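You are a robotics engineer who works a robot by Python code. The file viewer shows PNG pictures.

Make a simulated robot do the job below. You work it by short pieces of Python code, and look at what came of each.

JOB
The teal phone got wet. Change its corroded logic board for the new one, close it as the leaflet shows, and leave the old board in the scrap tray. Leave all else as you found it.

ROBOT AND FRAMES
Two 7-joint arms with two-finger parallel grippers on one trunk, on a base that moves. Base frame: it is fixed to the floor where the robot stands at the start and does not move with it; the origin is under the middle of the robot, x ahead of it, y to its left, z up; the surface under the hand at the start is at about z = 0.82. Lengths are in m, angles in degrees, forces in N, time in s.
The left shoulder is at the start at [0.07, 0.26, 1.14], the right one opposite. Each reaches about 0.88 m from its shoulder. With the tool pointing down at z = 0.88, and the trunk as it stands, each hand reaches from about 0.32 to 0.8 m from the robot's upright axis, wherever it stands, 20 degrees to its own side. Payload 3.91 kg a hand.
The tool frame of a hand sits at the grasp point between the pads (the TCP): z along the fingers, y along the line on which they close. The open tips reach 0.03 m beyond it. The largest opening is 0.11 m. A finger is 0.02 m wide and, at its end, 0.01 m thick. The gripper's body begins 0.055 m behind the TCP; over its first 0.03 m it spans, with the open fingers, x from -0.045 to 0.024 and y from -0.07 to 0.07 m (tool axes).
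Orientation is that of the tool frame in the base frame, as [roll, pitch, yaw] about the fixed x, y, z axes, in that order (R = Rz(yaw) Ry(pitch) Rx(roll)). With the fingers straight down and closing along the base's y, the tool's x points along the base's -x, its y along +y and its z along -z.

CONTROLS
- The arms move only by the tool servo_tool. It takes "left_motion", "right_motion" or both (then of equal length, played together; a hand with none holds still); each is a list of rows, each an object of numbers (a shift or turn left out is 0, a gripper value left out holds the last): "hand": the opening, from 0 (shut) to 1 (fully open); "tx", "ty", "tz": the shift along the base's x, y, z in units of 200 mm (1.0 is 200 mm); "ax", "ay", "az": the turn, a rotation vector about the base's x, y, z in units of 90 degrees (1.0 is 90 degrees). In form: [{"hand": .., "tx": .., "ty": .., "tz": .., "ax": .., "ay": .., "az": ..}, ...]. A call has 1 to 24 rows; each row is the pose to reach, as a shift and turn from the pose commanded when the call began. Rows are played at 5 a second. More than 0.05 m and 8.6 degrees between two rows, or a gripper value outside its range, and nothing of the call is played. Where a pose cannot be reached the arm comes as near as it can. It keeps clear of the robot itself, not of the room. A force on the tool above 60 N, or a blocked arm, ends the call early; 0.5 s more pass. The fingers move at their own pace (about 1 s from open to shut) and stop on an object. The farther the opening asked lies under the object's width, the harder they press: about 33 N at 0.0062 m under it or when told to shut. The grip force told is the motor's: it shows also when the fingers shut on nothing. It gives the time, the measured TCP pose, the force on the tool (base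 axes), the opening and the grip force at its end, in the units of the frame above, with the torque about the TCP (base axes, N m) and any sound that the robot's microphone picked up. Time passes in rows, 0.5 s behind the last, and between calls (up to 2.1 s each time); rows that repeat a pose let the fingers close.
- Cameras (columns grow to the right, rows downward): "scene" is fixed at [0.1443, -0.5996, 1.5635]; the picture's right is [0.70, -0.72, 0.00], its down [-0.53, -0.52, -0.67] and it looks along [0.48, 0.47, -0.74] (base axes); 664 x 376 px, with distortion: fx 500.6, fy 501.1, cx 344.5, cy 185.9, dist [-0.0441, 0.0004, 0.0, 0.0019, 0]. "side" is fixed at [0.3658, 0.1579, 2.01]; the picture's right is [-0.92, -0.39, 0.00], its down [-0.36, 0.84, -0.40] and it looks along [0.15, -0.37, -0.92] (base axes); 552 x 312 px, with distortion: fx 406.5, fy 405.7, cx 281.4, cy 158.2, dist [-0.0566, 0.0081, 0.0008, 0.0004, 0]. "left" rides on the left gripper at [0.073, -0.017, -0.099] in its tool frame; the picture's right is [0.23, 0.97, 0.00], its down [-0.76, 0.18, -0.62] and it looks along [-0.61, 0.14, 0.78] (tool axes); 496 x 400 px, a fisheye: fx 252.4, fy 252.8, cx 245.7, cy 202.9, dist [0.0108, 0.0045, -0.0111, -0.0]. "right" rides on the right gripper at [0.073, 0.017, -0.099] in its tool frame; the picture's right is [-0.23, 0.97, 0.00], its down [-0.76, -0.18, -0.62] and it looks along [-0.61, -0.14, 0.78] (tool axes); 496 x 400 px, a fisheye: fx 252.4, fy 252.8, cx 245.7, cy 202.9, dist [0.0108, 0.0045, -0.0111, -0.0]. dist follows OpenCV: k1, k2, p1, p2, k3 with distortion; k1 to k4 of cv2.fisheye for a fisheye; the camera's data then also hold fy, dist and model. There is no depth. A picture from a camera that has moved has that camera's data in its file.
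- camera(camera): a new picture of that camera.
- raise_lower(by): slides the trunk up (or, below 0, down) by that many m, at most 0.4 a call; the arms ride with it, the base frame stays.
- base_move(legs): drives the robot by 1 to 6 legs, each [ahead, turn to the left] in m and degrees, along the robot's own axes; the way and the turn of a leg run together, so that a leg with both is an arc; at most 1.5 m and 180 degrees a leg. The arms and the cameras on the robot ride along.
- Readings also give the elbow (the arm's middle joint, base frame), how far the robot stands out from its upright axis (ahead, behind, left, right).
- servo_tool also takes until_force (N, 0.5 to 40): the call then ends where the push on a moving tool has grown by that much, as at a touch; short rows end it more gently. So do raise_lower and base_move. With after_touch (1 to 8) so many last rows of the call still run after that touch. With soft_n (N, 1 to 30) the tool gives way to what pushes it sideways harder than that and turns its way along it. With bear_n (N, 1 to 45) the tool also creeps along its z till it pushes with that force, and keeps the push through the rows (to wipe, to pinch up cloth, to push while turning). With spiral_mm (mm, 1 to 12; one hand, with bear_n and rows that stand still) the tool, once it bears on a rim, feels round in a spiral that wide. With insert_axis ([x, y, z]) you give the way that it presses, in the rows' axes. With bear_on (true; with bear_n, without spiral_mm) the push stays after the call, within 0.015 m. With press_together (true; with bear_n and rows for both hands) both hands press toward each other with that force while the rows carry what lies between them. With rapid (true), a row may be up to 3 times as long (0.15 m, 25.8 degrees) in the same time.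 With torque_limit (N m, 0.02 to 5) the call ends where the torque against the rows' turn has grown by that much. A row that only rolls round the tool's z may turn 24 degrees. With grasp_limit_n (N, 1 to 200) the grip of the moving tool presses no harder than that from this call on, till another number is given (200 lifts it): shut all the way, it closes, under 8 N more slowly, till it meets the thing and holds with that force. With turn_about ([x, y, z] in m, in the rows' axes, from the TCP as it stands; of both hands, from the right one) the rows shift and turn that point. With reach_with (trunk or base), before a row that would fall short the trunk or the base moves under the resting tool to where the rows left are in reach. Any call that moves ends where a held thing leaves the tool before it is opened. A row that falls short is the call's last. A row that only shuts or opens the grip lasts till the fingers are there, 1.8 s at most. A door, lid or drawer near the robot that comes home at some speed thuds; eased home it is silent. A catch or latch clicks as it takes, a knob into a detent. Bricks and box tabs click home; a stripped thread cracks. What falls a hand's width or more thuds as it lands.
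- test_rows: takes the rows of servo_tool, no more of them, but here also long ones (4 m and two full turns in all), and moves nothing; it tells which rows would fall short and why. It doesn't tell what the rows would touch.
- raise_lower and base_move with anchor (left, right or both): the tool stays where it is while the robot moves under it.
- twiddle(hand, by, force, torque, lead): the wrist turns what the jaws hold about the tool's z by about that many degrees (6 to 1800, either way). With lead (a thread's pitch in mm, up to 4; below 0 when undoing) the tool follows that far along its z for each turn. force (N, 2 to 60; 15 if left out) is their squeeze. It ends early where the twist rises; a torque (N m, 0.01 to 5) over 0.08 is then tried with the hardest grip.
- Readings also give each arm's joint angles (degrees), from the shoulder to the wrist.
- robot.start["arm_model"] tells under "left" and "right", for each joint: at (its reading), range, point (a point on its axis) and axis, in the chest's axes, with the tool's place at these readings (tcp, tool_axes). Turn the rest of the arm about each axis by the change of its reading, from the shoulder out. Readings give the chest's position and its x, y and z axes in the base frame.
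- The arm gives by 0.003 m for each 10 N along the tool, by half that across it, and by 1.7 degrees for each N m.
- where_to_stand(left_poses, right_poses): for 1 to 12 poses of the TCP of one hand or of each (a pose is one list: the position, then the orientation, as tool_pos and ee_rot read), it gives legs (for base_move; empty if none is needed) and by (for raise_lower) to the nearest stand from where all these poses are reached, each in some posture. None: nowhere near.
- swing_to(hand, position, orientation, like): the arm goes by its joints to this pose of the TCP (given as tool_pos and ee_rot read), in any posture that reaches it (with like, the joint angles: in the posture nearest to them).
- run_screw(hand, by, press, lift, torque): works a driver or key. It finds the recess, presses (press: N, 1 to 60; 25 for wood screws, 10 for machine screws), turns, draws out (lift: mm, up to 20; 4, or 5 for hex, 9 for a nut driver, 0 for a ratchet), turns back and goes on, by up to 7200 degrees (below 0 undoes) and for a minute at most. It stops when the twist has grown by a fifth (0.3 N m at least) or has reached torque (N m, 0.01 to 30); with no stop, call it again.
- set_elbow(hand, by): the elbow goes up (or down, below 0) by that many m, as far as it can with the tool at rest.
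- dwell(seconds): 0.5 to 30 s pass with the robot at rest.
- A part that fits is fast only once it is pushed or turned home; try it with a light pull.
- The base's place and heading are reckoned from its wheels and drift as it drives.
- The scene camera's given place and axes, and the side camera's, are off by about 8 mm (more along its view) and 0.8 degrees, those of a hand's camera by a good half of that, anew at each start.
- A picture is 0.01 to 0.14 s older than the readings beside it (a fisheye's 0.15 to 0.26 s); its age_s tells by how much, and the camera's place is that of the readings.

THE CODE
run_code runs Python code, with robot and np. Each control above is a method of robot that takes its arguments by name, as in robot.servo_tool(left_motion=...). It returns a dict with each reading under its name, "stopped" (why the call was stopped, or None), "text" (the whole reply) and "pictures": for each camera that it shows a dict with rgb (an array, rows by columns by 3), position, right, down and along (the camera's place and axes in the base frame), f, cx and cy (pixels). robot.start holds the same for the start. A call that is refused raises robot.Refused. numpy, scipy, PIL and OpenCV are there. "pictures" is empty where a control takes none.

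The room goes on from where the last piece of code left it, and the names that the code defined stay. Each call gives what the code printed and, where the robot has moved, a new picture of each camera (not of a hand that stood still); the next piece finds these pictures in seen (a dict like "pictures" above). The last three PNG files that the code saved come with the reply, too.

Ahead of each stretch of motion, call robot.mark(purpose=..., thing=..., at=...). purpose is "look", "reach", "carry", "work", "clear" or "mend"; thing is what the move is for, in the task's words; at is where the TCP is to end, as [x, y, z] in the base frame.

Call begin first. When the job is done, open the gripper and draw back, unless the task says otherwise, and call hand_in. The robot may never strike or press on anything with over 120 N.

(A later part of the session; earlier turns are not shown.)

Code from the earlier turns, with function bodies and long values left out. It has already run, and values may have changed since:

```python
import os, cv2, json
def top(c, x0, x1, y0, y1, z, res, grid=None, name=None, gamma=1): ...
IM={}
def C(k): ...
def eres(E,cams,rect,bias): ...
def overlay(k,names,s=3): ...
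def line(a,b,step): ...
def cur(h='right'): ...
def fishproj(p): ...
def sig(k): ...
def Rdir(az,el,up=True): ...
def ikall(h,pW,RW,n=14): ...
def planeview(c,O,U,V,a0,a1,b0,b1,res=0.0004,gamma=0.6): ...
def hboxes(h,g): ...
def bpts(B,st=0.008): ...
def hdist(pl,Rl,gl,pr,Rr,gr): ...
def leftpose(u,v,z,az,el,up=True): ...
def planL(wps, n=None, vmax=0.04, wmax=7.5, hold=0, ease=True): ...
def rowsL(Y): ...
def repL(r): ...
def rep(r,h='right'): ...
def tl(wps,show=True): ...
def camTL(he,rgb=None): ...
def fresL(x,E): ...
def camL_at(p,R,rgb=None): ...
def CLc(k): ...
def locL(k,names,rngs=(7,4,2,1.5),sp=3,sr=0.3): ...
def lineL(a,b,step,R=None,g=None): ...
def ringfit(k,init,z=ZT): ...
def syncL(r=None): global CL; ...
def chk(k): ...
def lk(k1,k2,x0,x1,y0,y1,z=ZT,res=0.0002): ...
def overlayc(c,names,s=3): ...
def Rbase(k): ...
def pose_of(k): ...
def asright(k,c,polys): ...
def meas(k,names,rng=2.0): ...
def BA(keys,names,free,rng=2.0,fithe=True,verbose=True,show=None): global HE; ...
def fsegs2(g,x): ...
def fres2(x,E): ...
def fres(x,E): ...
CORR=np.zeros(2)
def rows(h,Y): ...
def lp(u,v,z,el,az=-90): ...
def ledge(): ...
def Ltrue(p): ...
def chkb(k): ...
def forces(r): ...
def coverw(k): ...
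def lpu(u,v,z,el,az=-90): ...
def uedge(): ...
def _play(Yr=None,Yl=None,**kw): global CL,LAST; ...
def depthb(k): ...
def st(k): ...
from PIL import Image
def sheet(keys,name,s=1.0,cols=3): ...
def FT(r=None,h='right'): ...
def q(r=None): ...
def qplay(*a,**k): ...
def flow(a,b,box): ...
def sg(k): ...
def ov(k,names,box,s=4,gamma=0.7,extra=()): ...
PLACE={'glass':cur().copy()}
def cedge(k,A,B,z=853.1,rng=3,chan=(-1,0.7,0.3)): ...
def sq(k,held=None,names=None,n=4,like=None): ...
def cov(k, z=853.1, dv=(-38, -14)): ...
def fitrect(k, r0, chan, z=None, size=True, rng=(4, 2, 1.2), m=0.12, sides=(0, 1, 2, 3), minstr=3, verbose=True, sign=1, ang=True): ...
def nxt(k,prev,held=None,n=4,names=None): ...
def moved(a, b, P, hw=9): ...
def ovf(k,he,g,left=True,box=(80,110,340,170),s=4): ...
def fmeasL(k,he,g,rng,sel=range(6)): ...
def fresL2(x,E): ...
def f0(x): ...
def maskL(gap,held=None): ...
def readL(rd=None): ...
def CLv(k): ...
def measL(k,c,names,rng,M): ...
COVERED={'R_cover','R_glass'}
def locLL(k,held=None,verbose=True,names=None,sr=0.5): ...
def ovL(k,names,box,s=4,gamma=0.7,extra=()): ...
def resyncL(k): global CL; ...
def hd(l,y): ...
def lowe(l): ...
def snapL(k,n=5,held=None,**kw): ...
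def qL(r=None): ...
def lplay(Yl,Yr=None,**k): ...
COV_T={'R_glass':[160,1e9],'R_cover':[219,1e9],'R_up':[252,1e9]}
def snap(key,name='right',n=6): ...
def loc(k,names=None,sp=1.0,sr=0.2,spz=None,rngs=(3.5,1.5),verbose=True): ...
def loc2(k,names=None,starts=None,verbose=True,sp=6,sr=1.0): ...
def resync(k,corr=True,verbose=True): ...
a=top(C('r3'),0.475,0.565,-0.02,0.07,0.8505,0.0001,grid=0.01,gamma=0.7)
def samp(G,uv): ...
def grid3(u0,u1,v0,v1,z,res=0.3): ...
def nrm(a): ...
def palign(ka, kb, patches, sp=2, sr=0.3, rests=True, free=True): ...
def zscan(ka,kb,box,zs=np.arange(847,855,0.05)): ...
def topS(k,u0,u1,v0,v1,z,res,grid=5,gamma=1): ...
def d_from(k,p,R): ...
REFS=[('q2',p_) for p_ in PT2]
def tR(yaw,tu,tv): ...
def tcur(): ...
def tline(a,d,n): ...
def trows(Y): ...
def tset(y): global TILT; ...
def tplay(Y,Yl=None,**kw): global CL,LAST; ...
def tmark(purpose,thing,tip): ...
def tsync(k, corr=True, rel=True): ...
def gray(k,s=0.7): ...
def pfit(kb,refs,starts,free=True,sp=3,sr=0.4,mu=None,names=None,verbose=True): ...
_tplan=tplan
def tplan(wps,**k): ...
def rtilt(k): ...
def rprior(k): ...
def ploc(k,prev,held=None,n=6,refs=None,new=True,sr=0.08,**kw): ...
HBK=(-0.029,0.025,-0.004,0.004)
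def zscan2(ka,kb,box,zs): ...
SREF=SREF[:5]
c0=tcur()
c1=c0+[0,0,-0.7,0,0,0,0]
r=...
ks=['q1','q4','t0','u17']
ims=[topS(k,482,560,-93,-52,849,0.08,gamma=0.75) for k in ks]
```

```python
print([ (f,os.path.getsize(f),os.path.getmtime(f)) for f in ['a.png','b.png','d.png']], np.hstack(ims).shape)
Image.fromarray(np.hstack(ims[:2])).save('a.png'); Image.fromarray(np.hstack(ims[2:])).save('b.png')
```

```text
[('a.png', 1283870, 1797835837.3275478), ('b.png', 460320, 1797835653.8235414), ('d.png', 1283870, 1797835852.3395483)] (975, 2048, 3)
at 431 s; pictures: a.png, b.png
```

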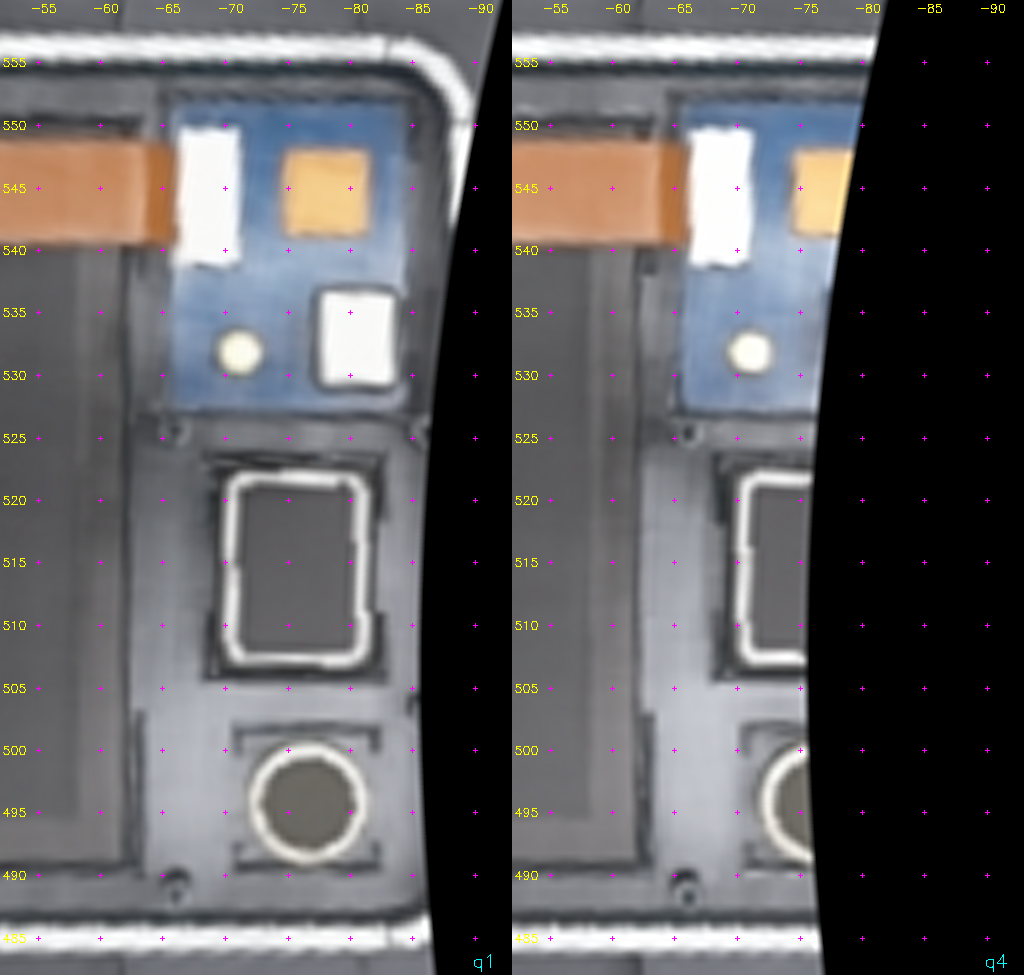

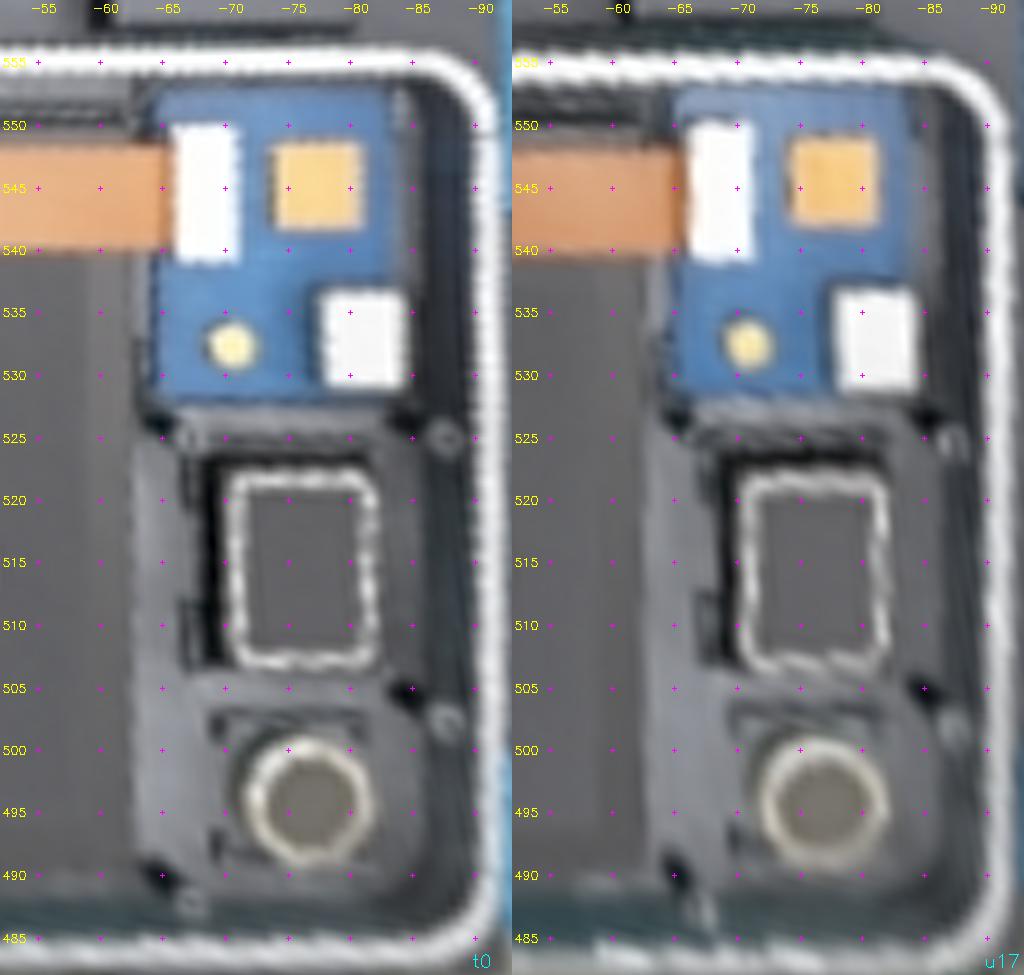

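```python
tsync('u21',corr=False,rel=False); c=tcur(); c[2]+=1.2; tset(c); CORR[:]=[0,0.4]
tmark('reach','ribbon cable',[530,-51.5,850.3])
Y=tplan([(610,-160,860,180,11,0,1),(540,-65,861,188,0,0,0),(529,-51.5,854,190,0,0,0)],vmax=30,hold=2)
r=tplay(Y)
REF2=REFS+[('q1',(507,523,-82,-69,849.75)),('q1',(491,501,-82,-71,849.9)),('q1',(541,549,-82,-74,847.65))]
ploc('v0','u14',refs=REF2)
print(r['right_joint angles'],r['chest position'])
Image.fromarray(topS('v0',480,560,-95,65,850,0.12,grid=10,gamma=0.7)).save('a.png')
```

```text
sync [-0.96  0.09 -1.19] corr [0. 0.]
t432.5 cmd [529.  -51.5 854.  190.    0.    0.    0. ] read [530.1 -52.9 854.9] F [-0.   0.6 -0.3] T [-0.02  0.    0.02] gap 0.0 G 25.7 
   v0 tip [529.46 -51.69 854.34] rel [529.43 -52.37] tilt [-0.17  0.21  0.22] rms 0.77 (6284) edges 43/53
[94.0, 36.2, -120.1, 137.2, -68.3, -17.7, 19.3] [0.1206, -0.0013, 1.2276]
at 432 s; pictures: scene, right, side, a.png
```

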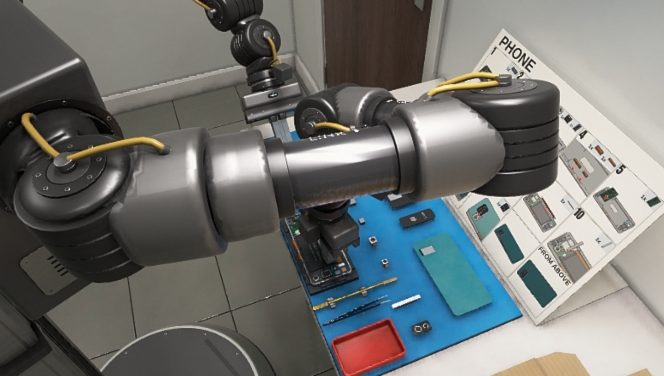

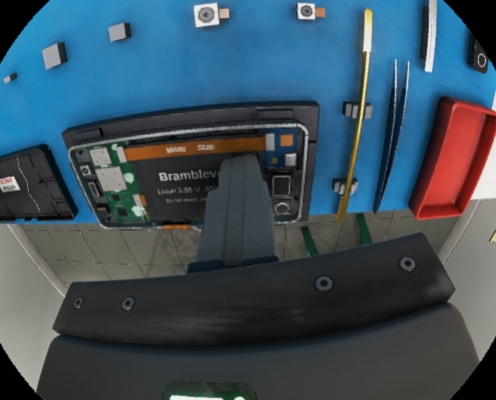

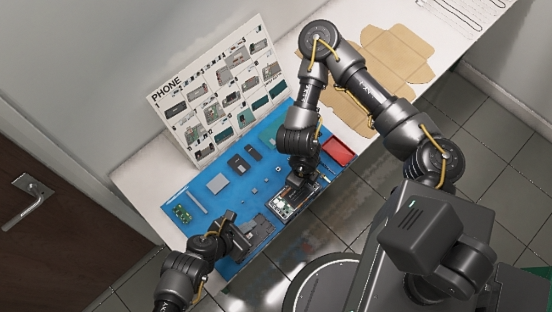

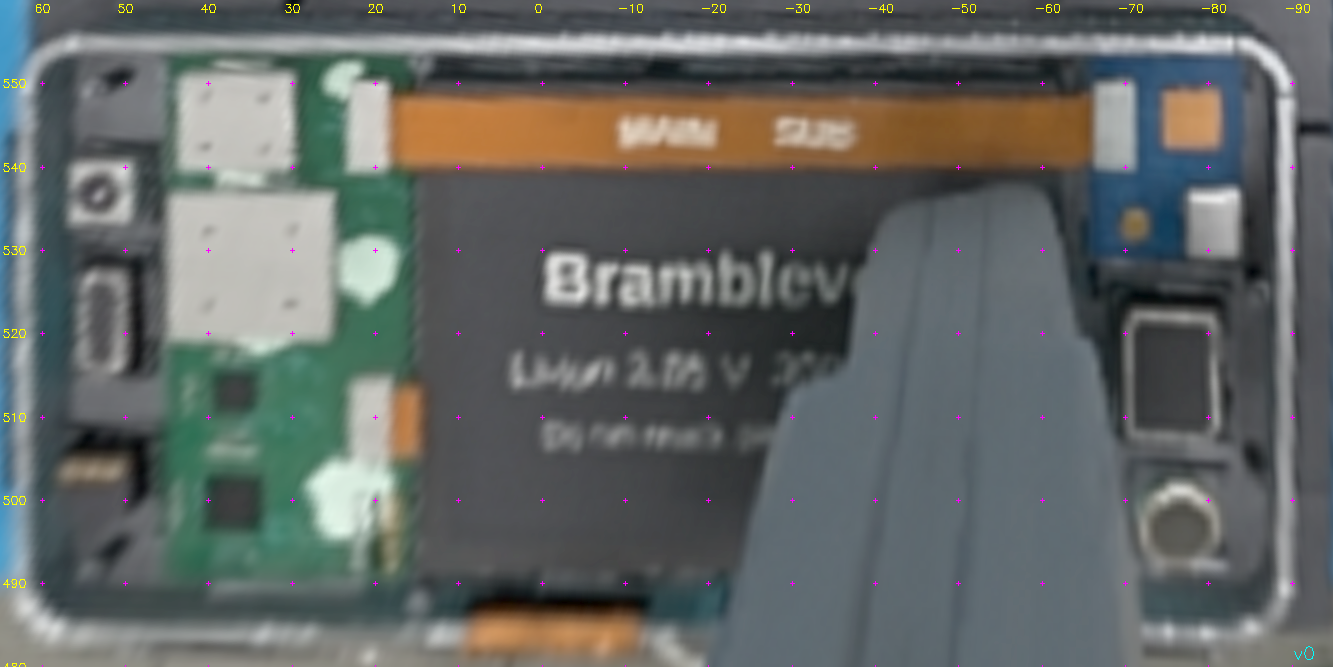

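```python
import inspect
print(tcur(), CORR)
```

```text
[529.  -51.5 854.  190.    0.    0.    0. ] [0. 0.]
at 432 s; pictures: none, as the robot has not moved
```

```python
from PIL import Image
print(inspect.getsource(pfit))
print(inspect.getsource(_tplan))
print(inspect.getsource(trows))
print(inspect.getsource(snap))
print(REFS, REF2, SREF)
a=topS('v0',470,570,-100,70,850,0.1,gamma=0.7)
Image.fromarray(a).save('a.png')
Image.fromarray(IM['v0']['rgb']).resize((992,800),Image.LANCZOS).save('b.png')
a=topS('q0',470,570,-100,70,850,0.1,gamma=0.7)
Image.fromarray(a).save('c.png')
```

```text
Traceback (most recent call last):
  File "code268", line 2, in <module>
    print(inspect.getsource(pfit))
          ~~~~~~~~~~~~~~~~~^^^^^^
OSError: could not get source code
at 432 s; pictures: none, as the robot has not moved
```

```python
print(REFS, REF2, SREF)
a=topS('v0',470,570,-100,70,850,0.1,gamma=0.7)
Image.fromarray(a).save('a.png')
Image.fromarray(IM['v0']['rgb']).resize((992,800),Image.LANCZOS).save('b.png')
a=topS('q0',470,570,-100,70,850,0.1,gamma=0.7)
Image.fromarray(a).save('c.png')
```

```text
[('q2', (521, 531, -45, -1, 850.0)), ('q2', (503, 519, -45, 2, 850.0)), ('q2', (541, 548, -35, -7, 850.3))] [('q2', (521, 531, -45, -1, 850.0)), ('q2', (503, 519, -45, 2, 850.0)), ('q2', (541, 548, -35, -7, 850.3)), ('q1', (507, 523, -82, -69, 849.75)), ('q1', (491, 501, -82, -71, 849.9)), ('q1', (541, 549, -82, -74, 847.65))] [('t14', (603, 630, -228, -213, 842.8), 1), ('t23', (696, 712, -33, -17, 842.1), 1), ('t23', (722, 732, 18, 36, 842.1), 1), ('t14', (720, 731, -34, -15, 842.1), 1), ('t24', (610, 621, -94, -83, 844.7), 1)]
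at 432 s; pictures: a.png, b.png, c.png
```

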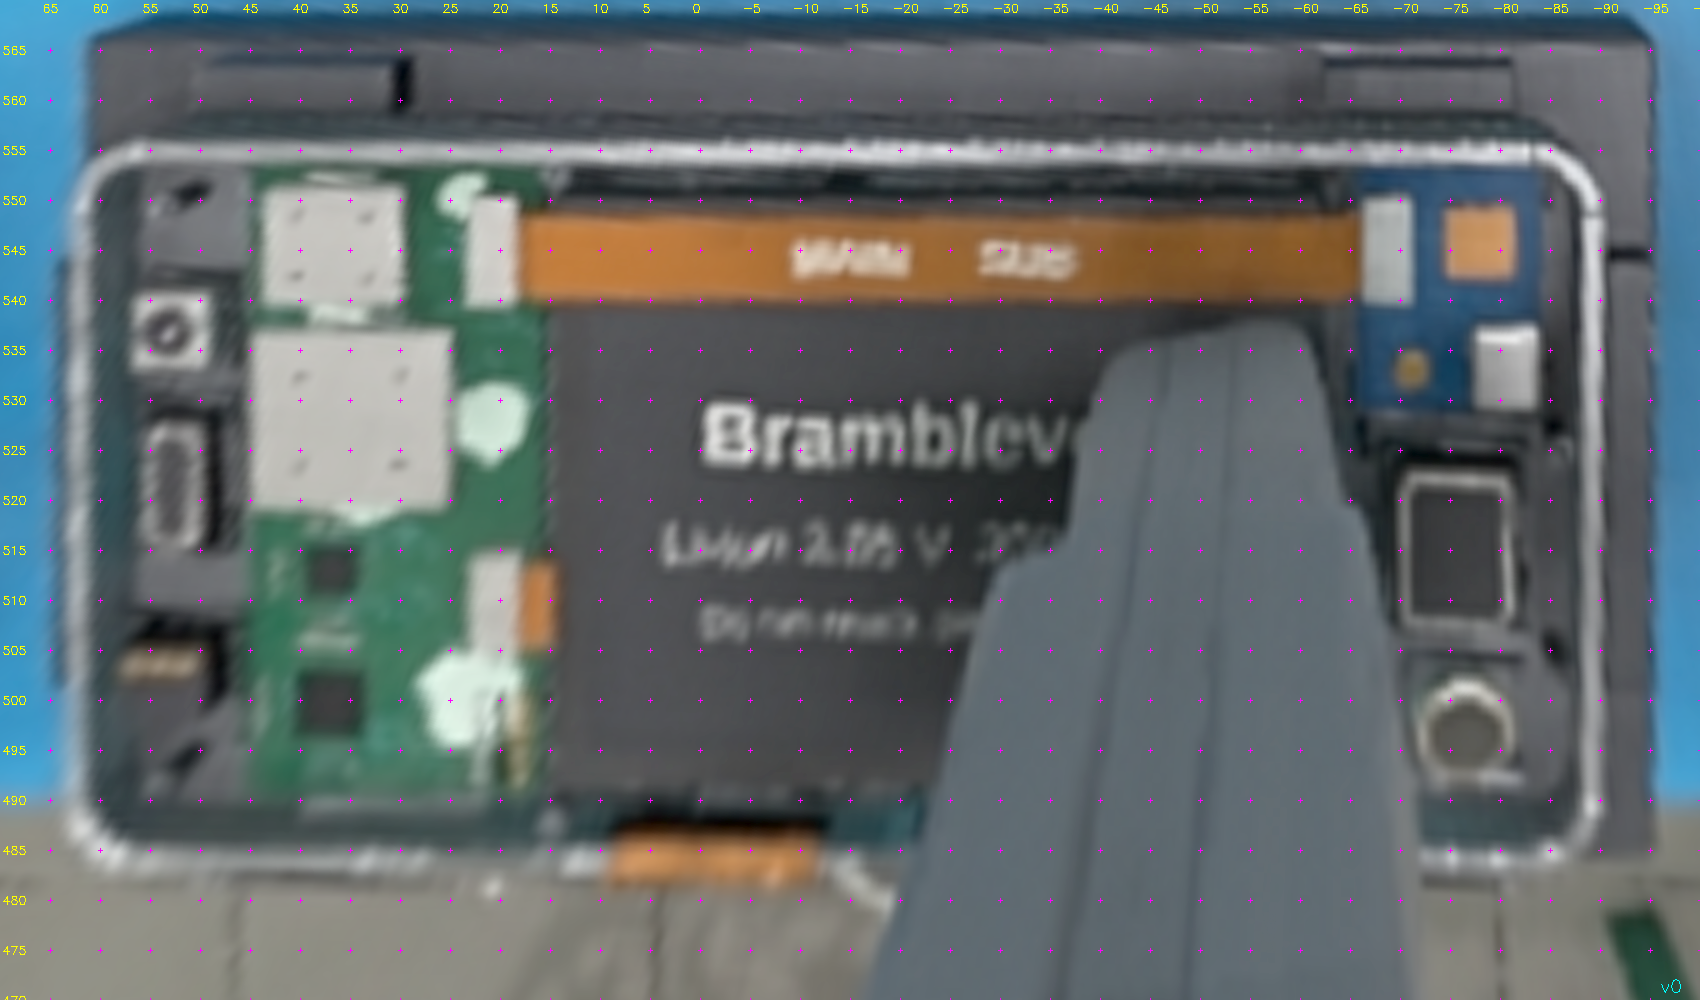

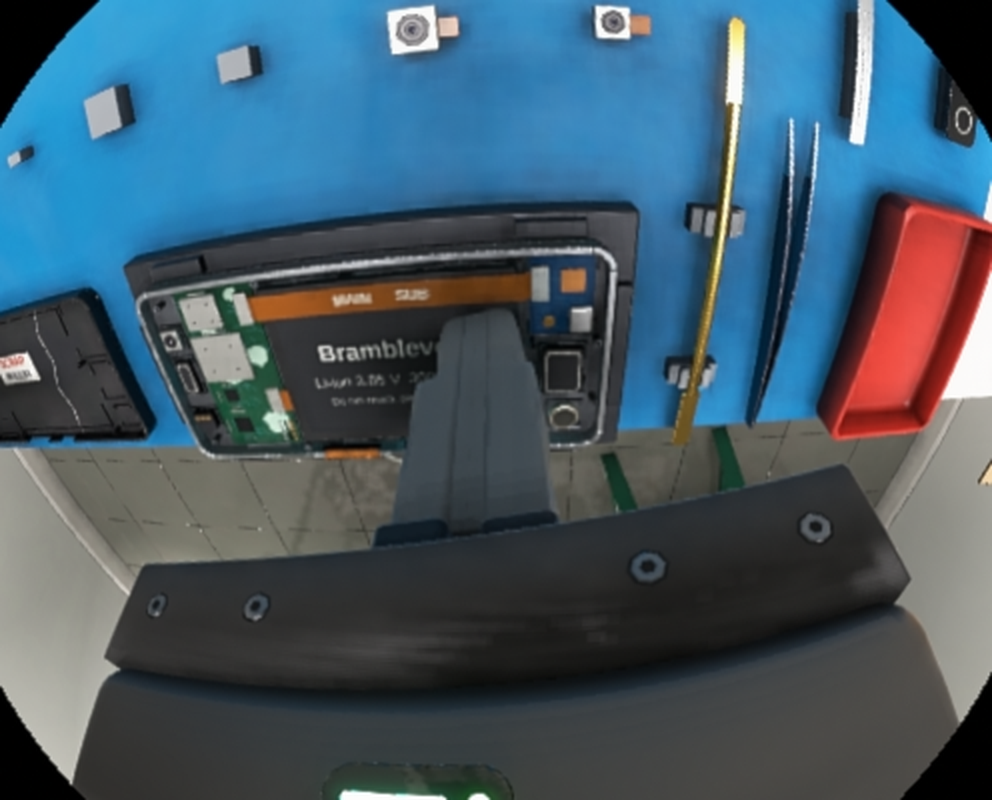

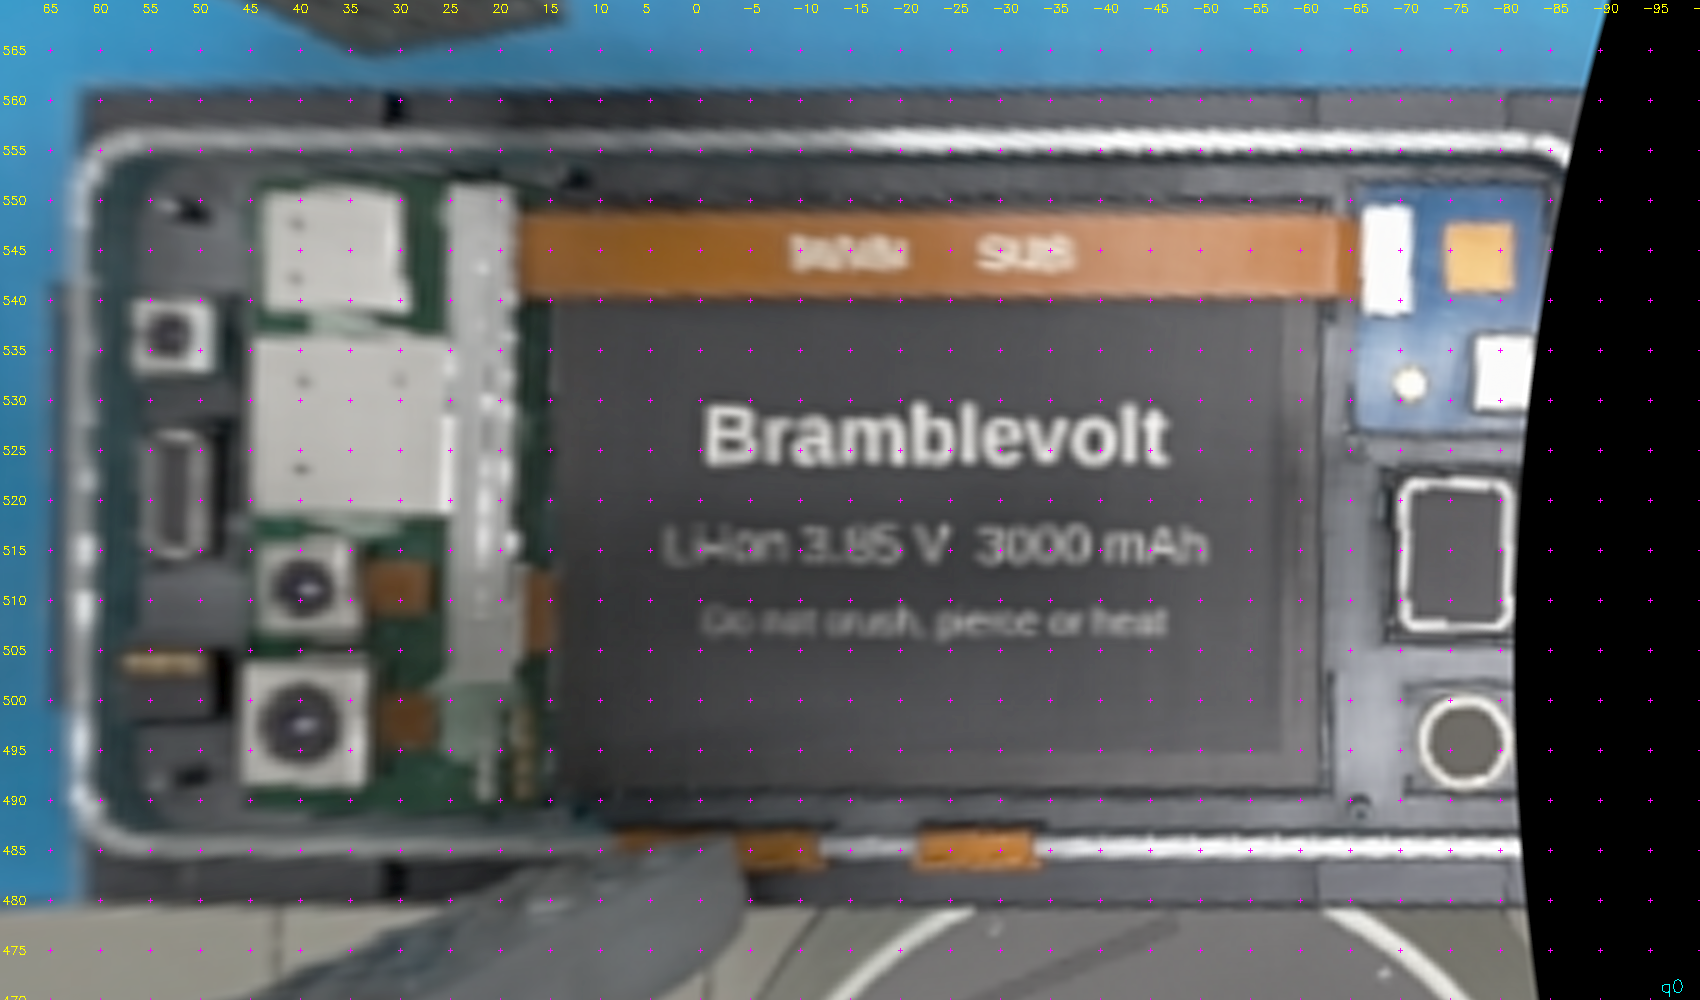

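```python
import os
print(list(IM.keys()))
print([f for f in os.listdir('.') if f.endswith('.png')][:200])
s=robot.camera(camera='scene')['pictures']['scene']; d=robot.camera(camera='side')['pictures']['side']
Image.fromarray(s['rgb']).resize((1992,1128),Image.LANCZOS).save('a.png')
Image.fromarray(d['rgb']).resize((1656,936),Image.LANCZOS).save('b.png')
```

```text
['r0', 'l0', 'r1', 'l1', 'sc1', 'r2', 'r3', 'glass_A', 'glass_up', 'g2', 'tmp', 'g3', 'g4', 'g5', 'l2', 'g6', 'l3', 'g7', 'l4', 'g8', 'g9', 'e0', 'e1', 'e2', 'e3', 'e4', 'e5', 'l5', 'g10', 'b0', 'l6', 'b1', 'b2', 'back_A', 'b3', 'b4', 'b5', 'b6', 'b7', 'b8', 'b9', 'b10', 'b11', 'b20', 'b21', 'l7', 'l8', 'b22', 'l9', 'b23', 'l10', 'b24', 'b25', 'b26', 'b27', 'b28', 'b29', 'b30', 'l11', 'b31', 'l12', 'b32', 'b33', 'b34', 'b35', 'b36', 'b37', 'b38', 'b39', 'c0', 'c1', 'c2', 'c3', 'c4', 'c5', 'c6', 'c7', 'c8', 'h0', 'h0b', 'h1', 'h2', 'h3', 'h4', 'h5', 'h6', 'h7', 'h8', 'h9', 'h10', 'h11', 'h12', 'i0', 'i1', 'i2', 'l20', 'i3', 'i4', 'i5', 'j0', 'j1', 'j2', 'k0', 'k1', 'k2', 'k3', 'k4', 'k5', 'k6', 'k7', 'k8', 'k9', 'k10', 'k11', 'k12', 'k13', 'k14', 'k15', 'k16', 'k17', 'k18', 'k19', 'k20', 'm0', 'm1', 'm2', 'm3', 'm4', 'm5', 'n0', 'l21', 'n1', 'n2', 'n3', 'n4', 'n5', 'n6', 'n7', 'l22', 'n8', 'o0', 'o1', 'o2', 'o3', 'o4', 'o5', 'o6', 'o7', 'o8', 'o9', 'o10', 'o11', 'o12', 'l23', 'o13', 'l24', 'l25', 'l26', 'l27', 'l28', 'l29', 'l30', 'l31', 'p0', 'p1', 'p2', 'p3', 'p4', 'p5', 'p6', 'p7', 'p8', 'p9', 'p10', 'p11', 'p12', 'p13', 'l32', 'l33', 'p14', 'l34', 'p15', 'l35', 'p16', 'l36', 'p17', 'p18', 'p19', 'p20', 'p21', 'p22', 'p23', 'q0', 'l37', 'q1', 'q2', 'q3', 'l38', 'q4', 'l39', 's0', 's1', 's2', 's3', 's4', 's5', 's6', 's7', 's8', 'l40', 't0', 't1', 't2', 't2b', 't3', 't4', 't5', 't6', 't7', 't8', 't9', 't10',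 't11', 't12', 't13', 't14', 't15', 't16', 't17', 't18', 'l41', 't19', 't20', 't21', 't22', 't23', 't24', 'u0', 'u1', 'u2', 'u3', 'u4', 'u5', 'u6', 'u7', 'u8', 'u9', 'u10', 'u11', 'u12', 'u13', 'l42', 'u14', 'u15', 'u16', 'u17', 'l43', 'u18', 'u19', 'u20', 'u21', 'v0']
['s3.png', 'v_left.png', 'a.png', 'c.png', 'v_scene.png', 's2.png', 's1.png', 'd.png', 'v_right.png', 'b.png']
at 432 s; pictures: a.png, b.png
```

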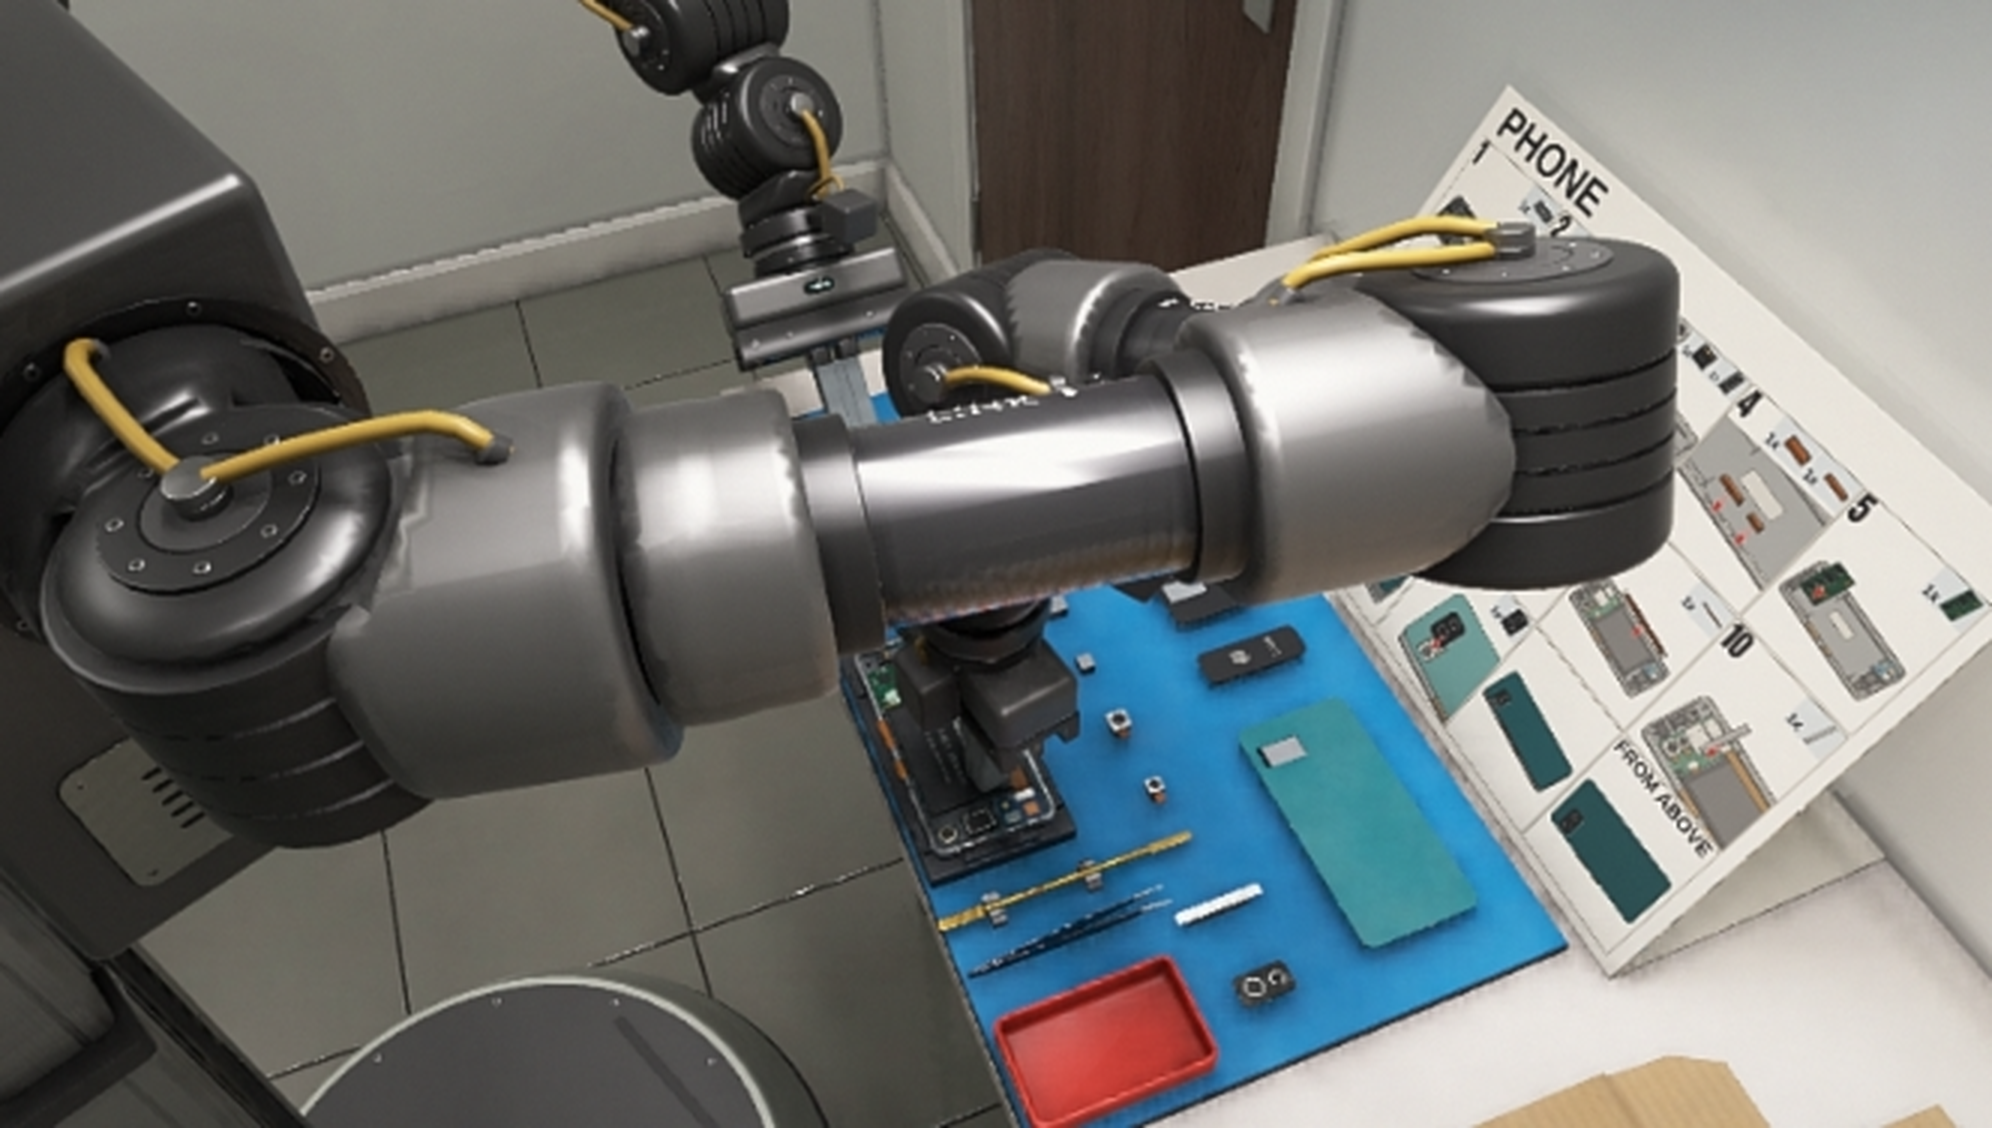

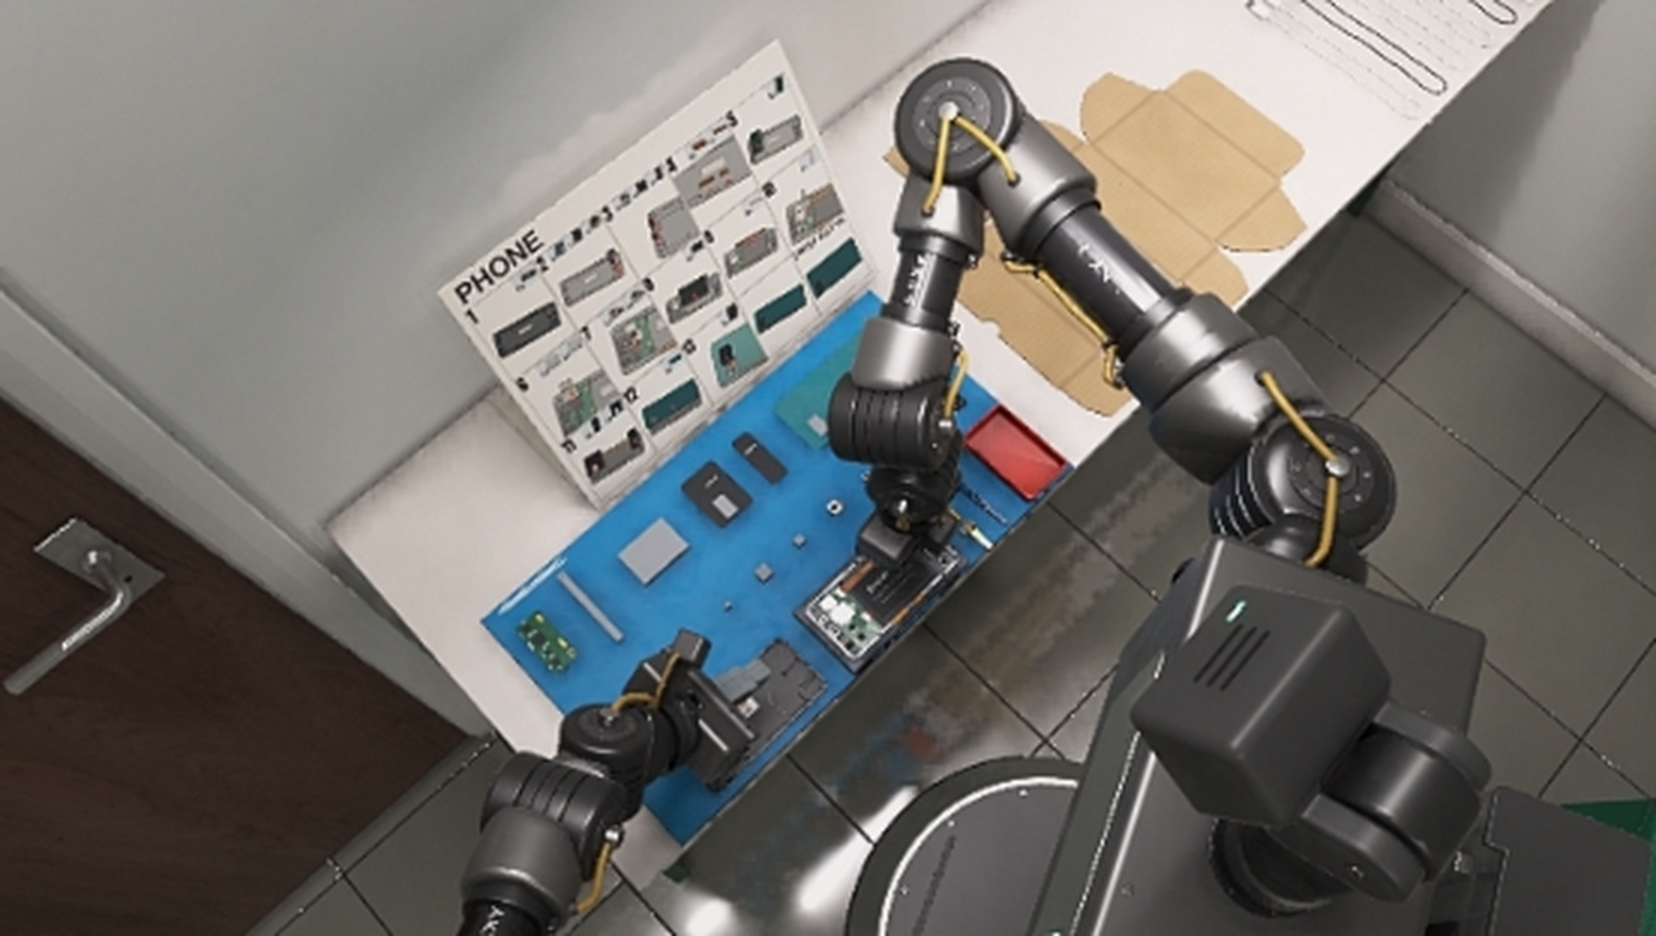

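```python
s0=robot.start['pictures']['scene']['rgb']; d0=robot.start['pictures']['side']['rgb']
print(s0.shape,d0.shape)
Image.fromarray(s0[20:330,400:664]).resize((1584,1860),Image.LANCZOS).save('a.png')
Image.fromarray(d0[10:175,140:300]).resize((1600,1650),Image.LANCZOS).save('b.png')
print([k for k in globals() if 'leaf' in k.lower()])
```

```text
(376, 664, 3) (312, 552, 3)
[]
at 432 s; pictures: a.png, b.png
```

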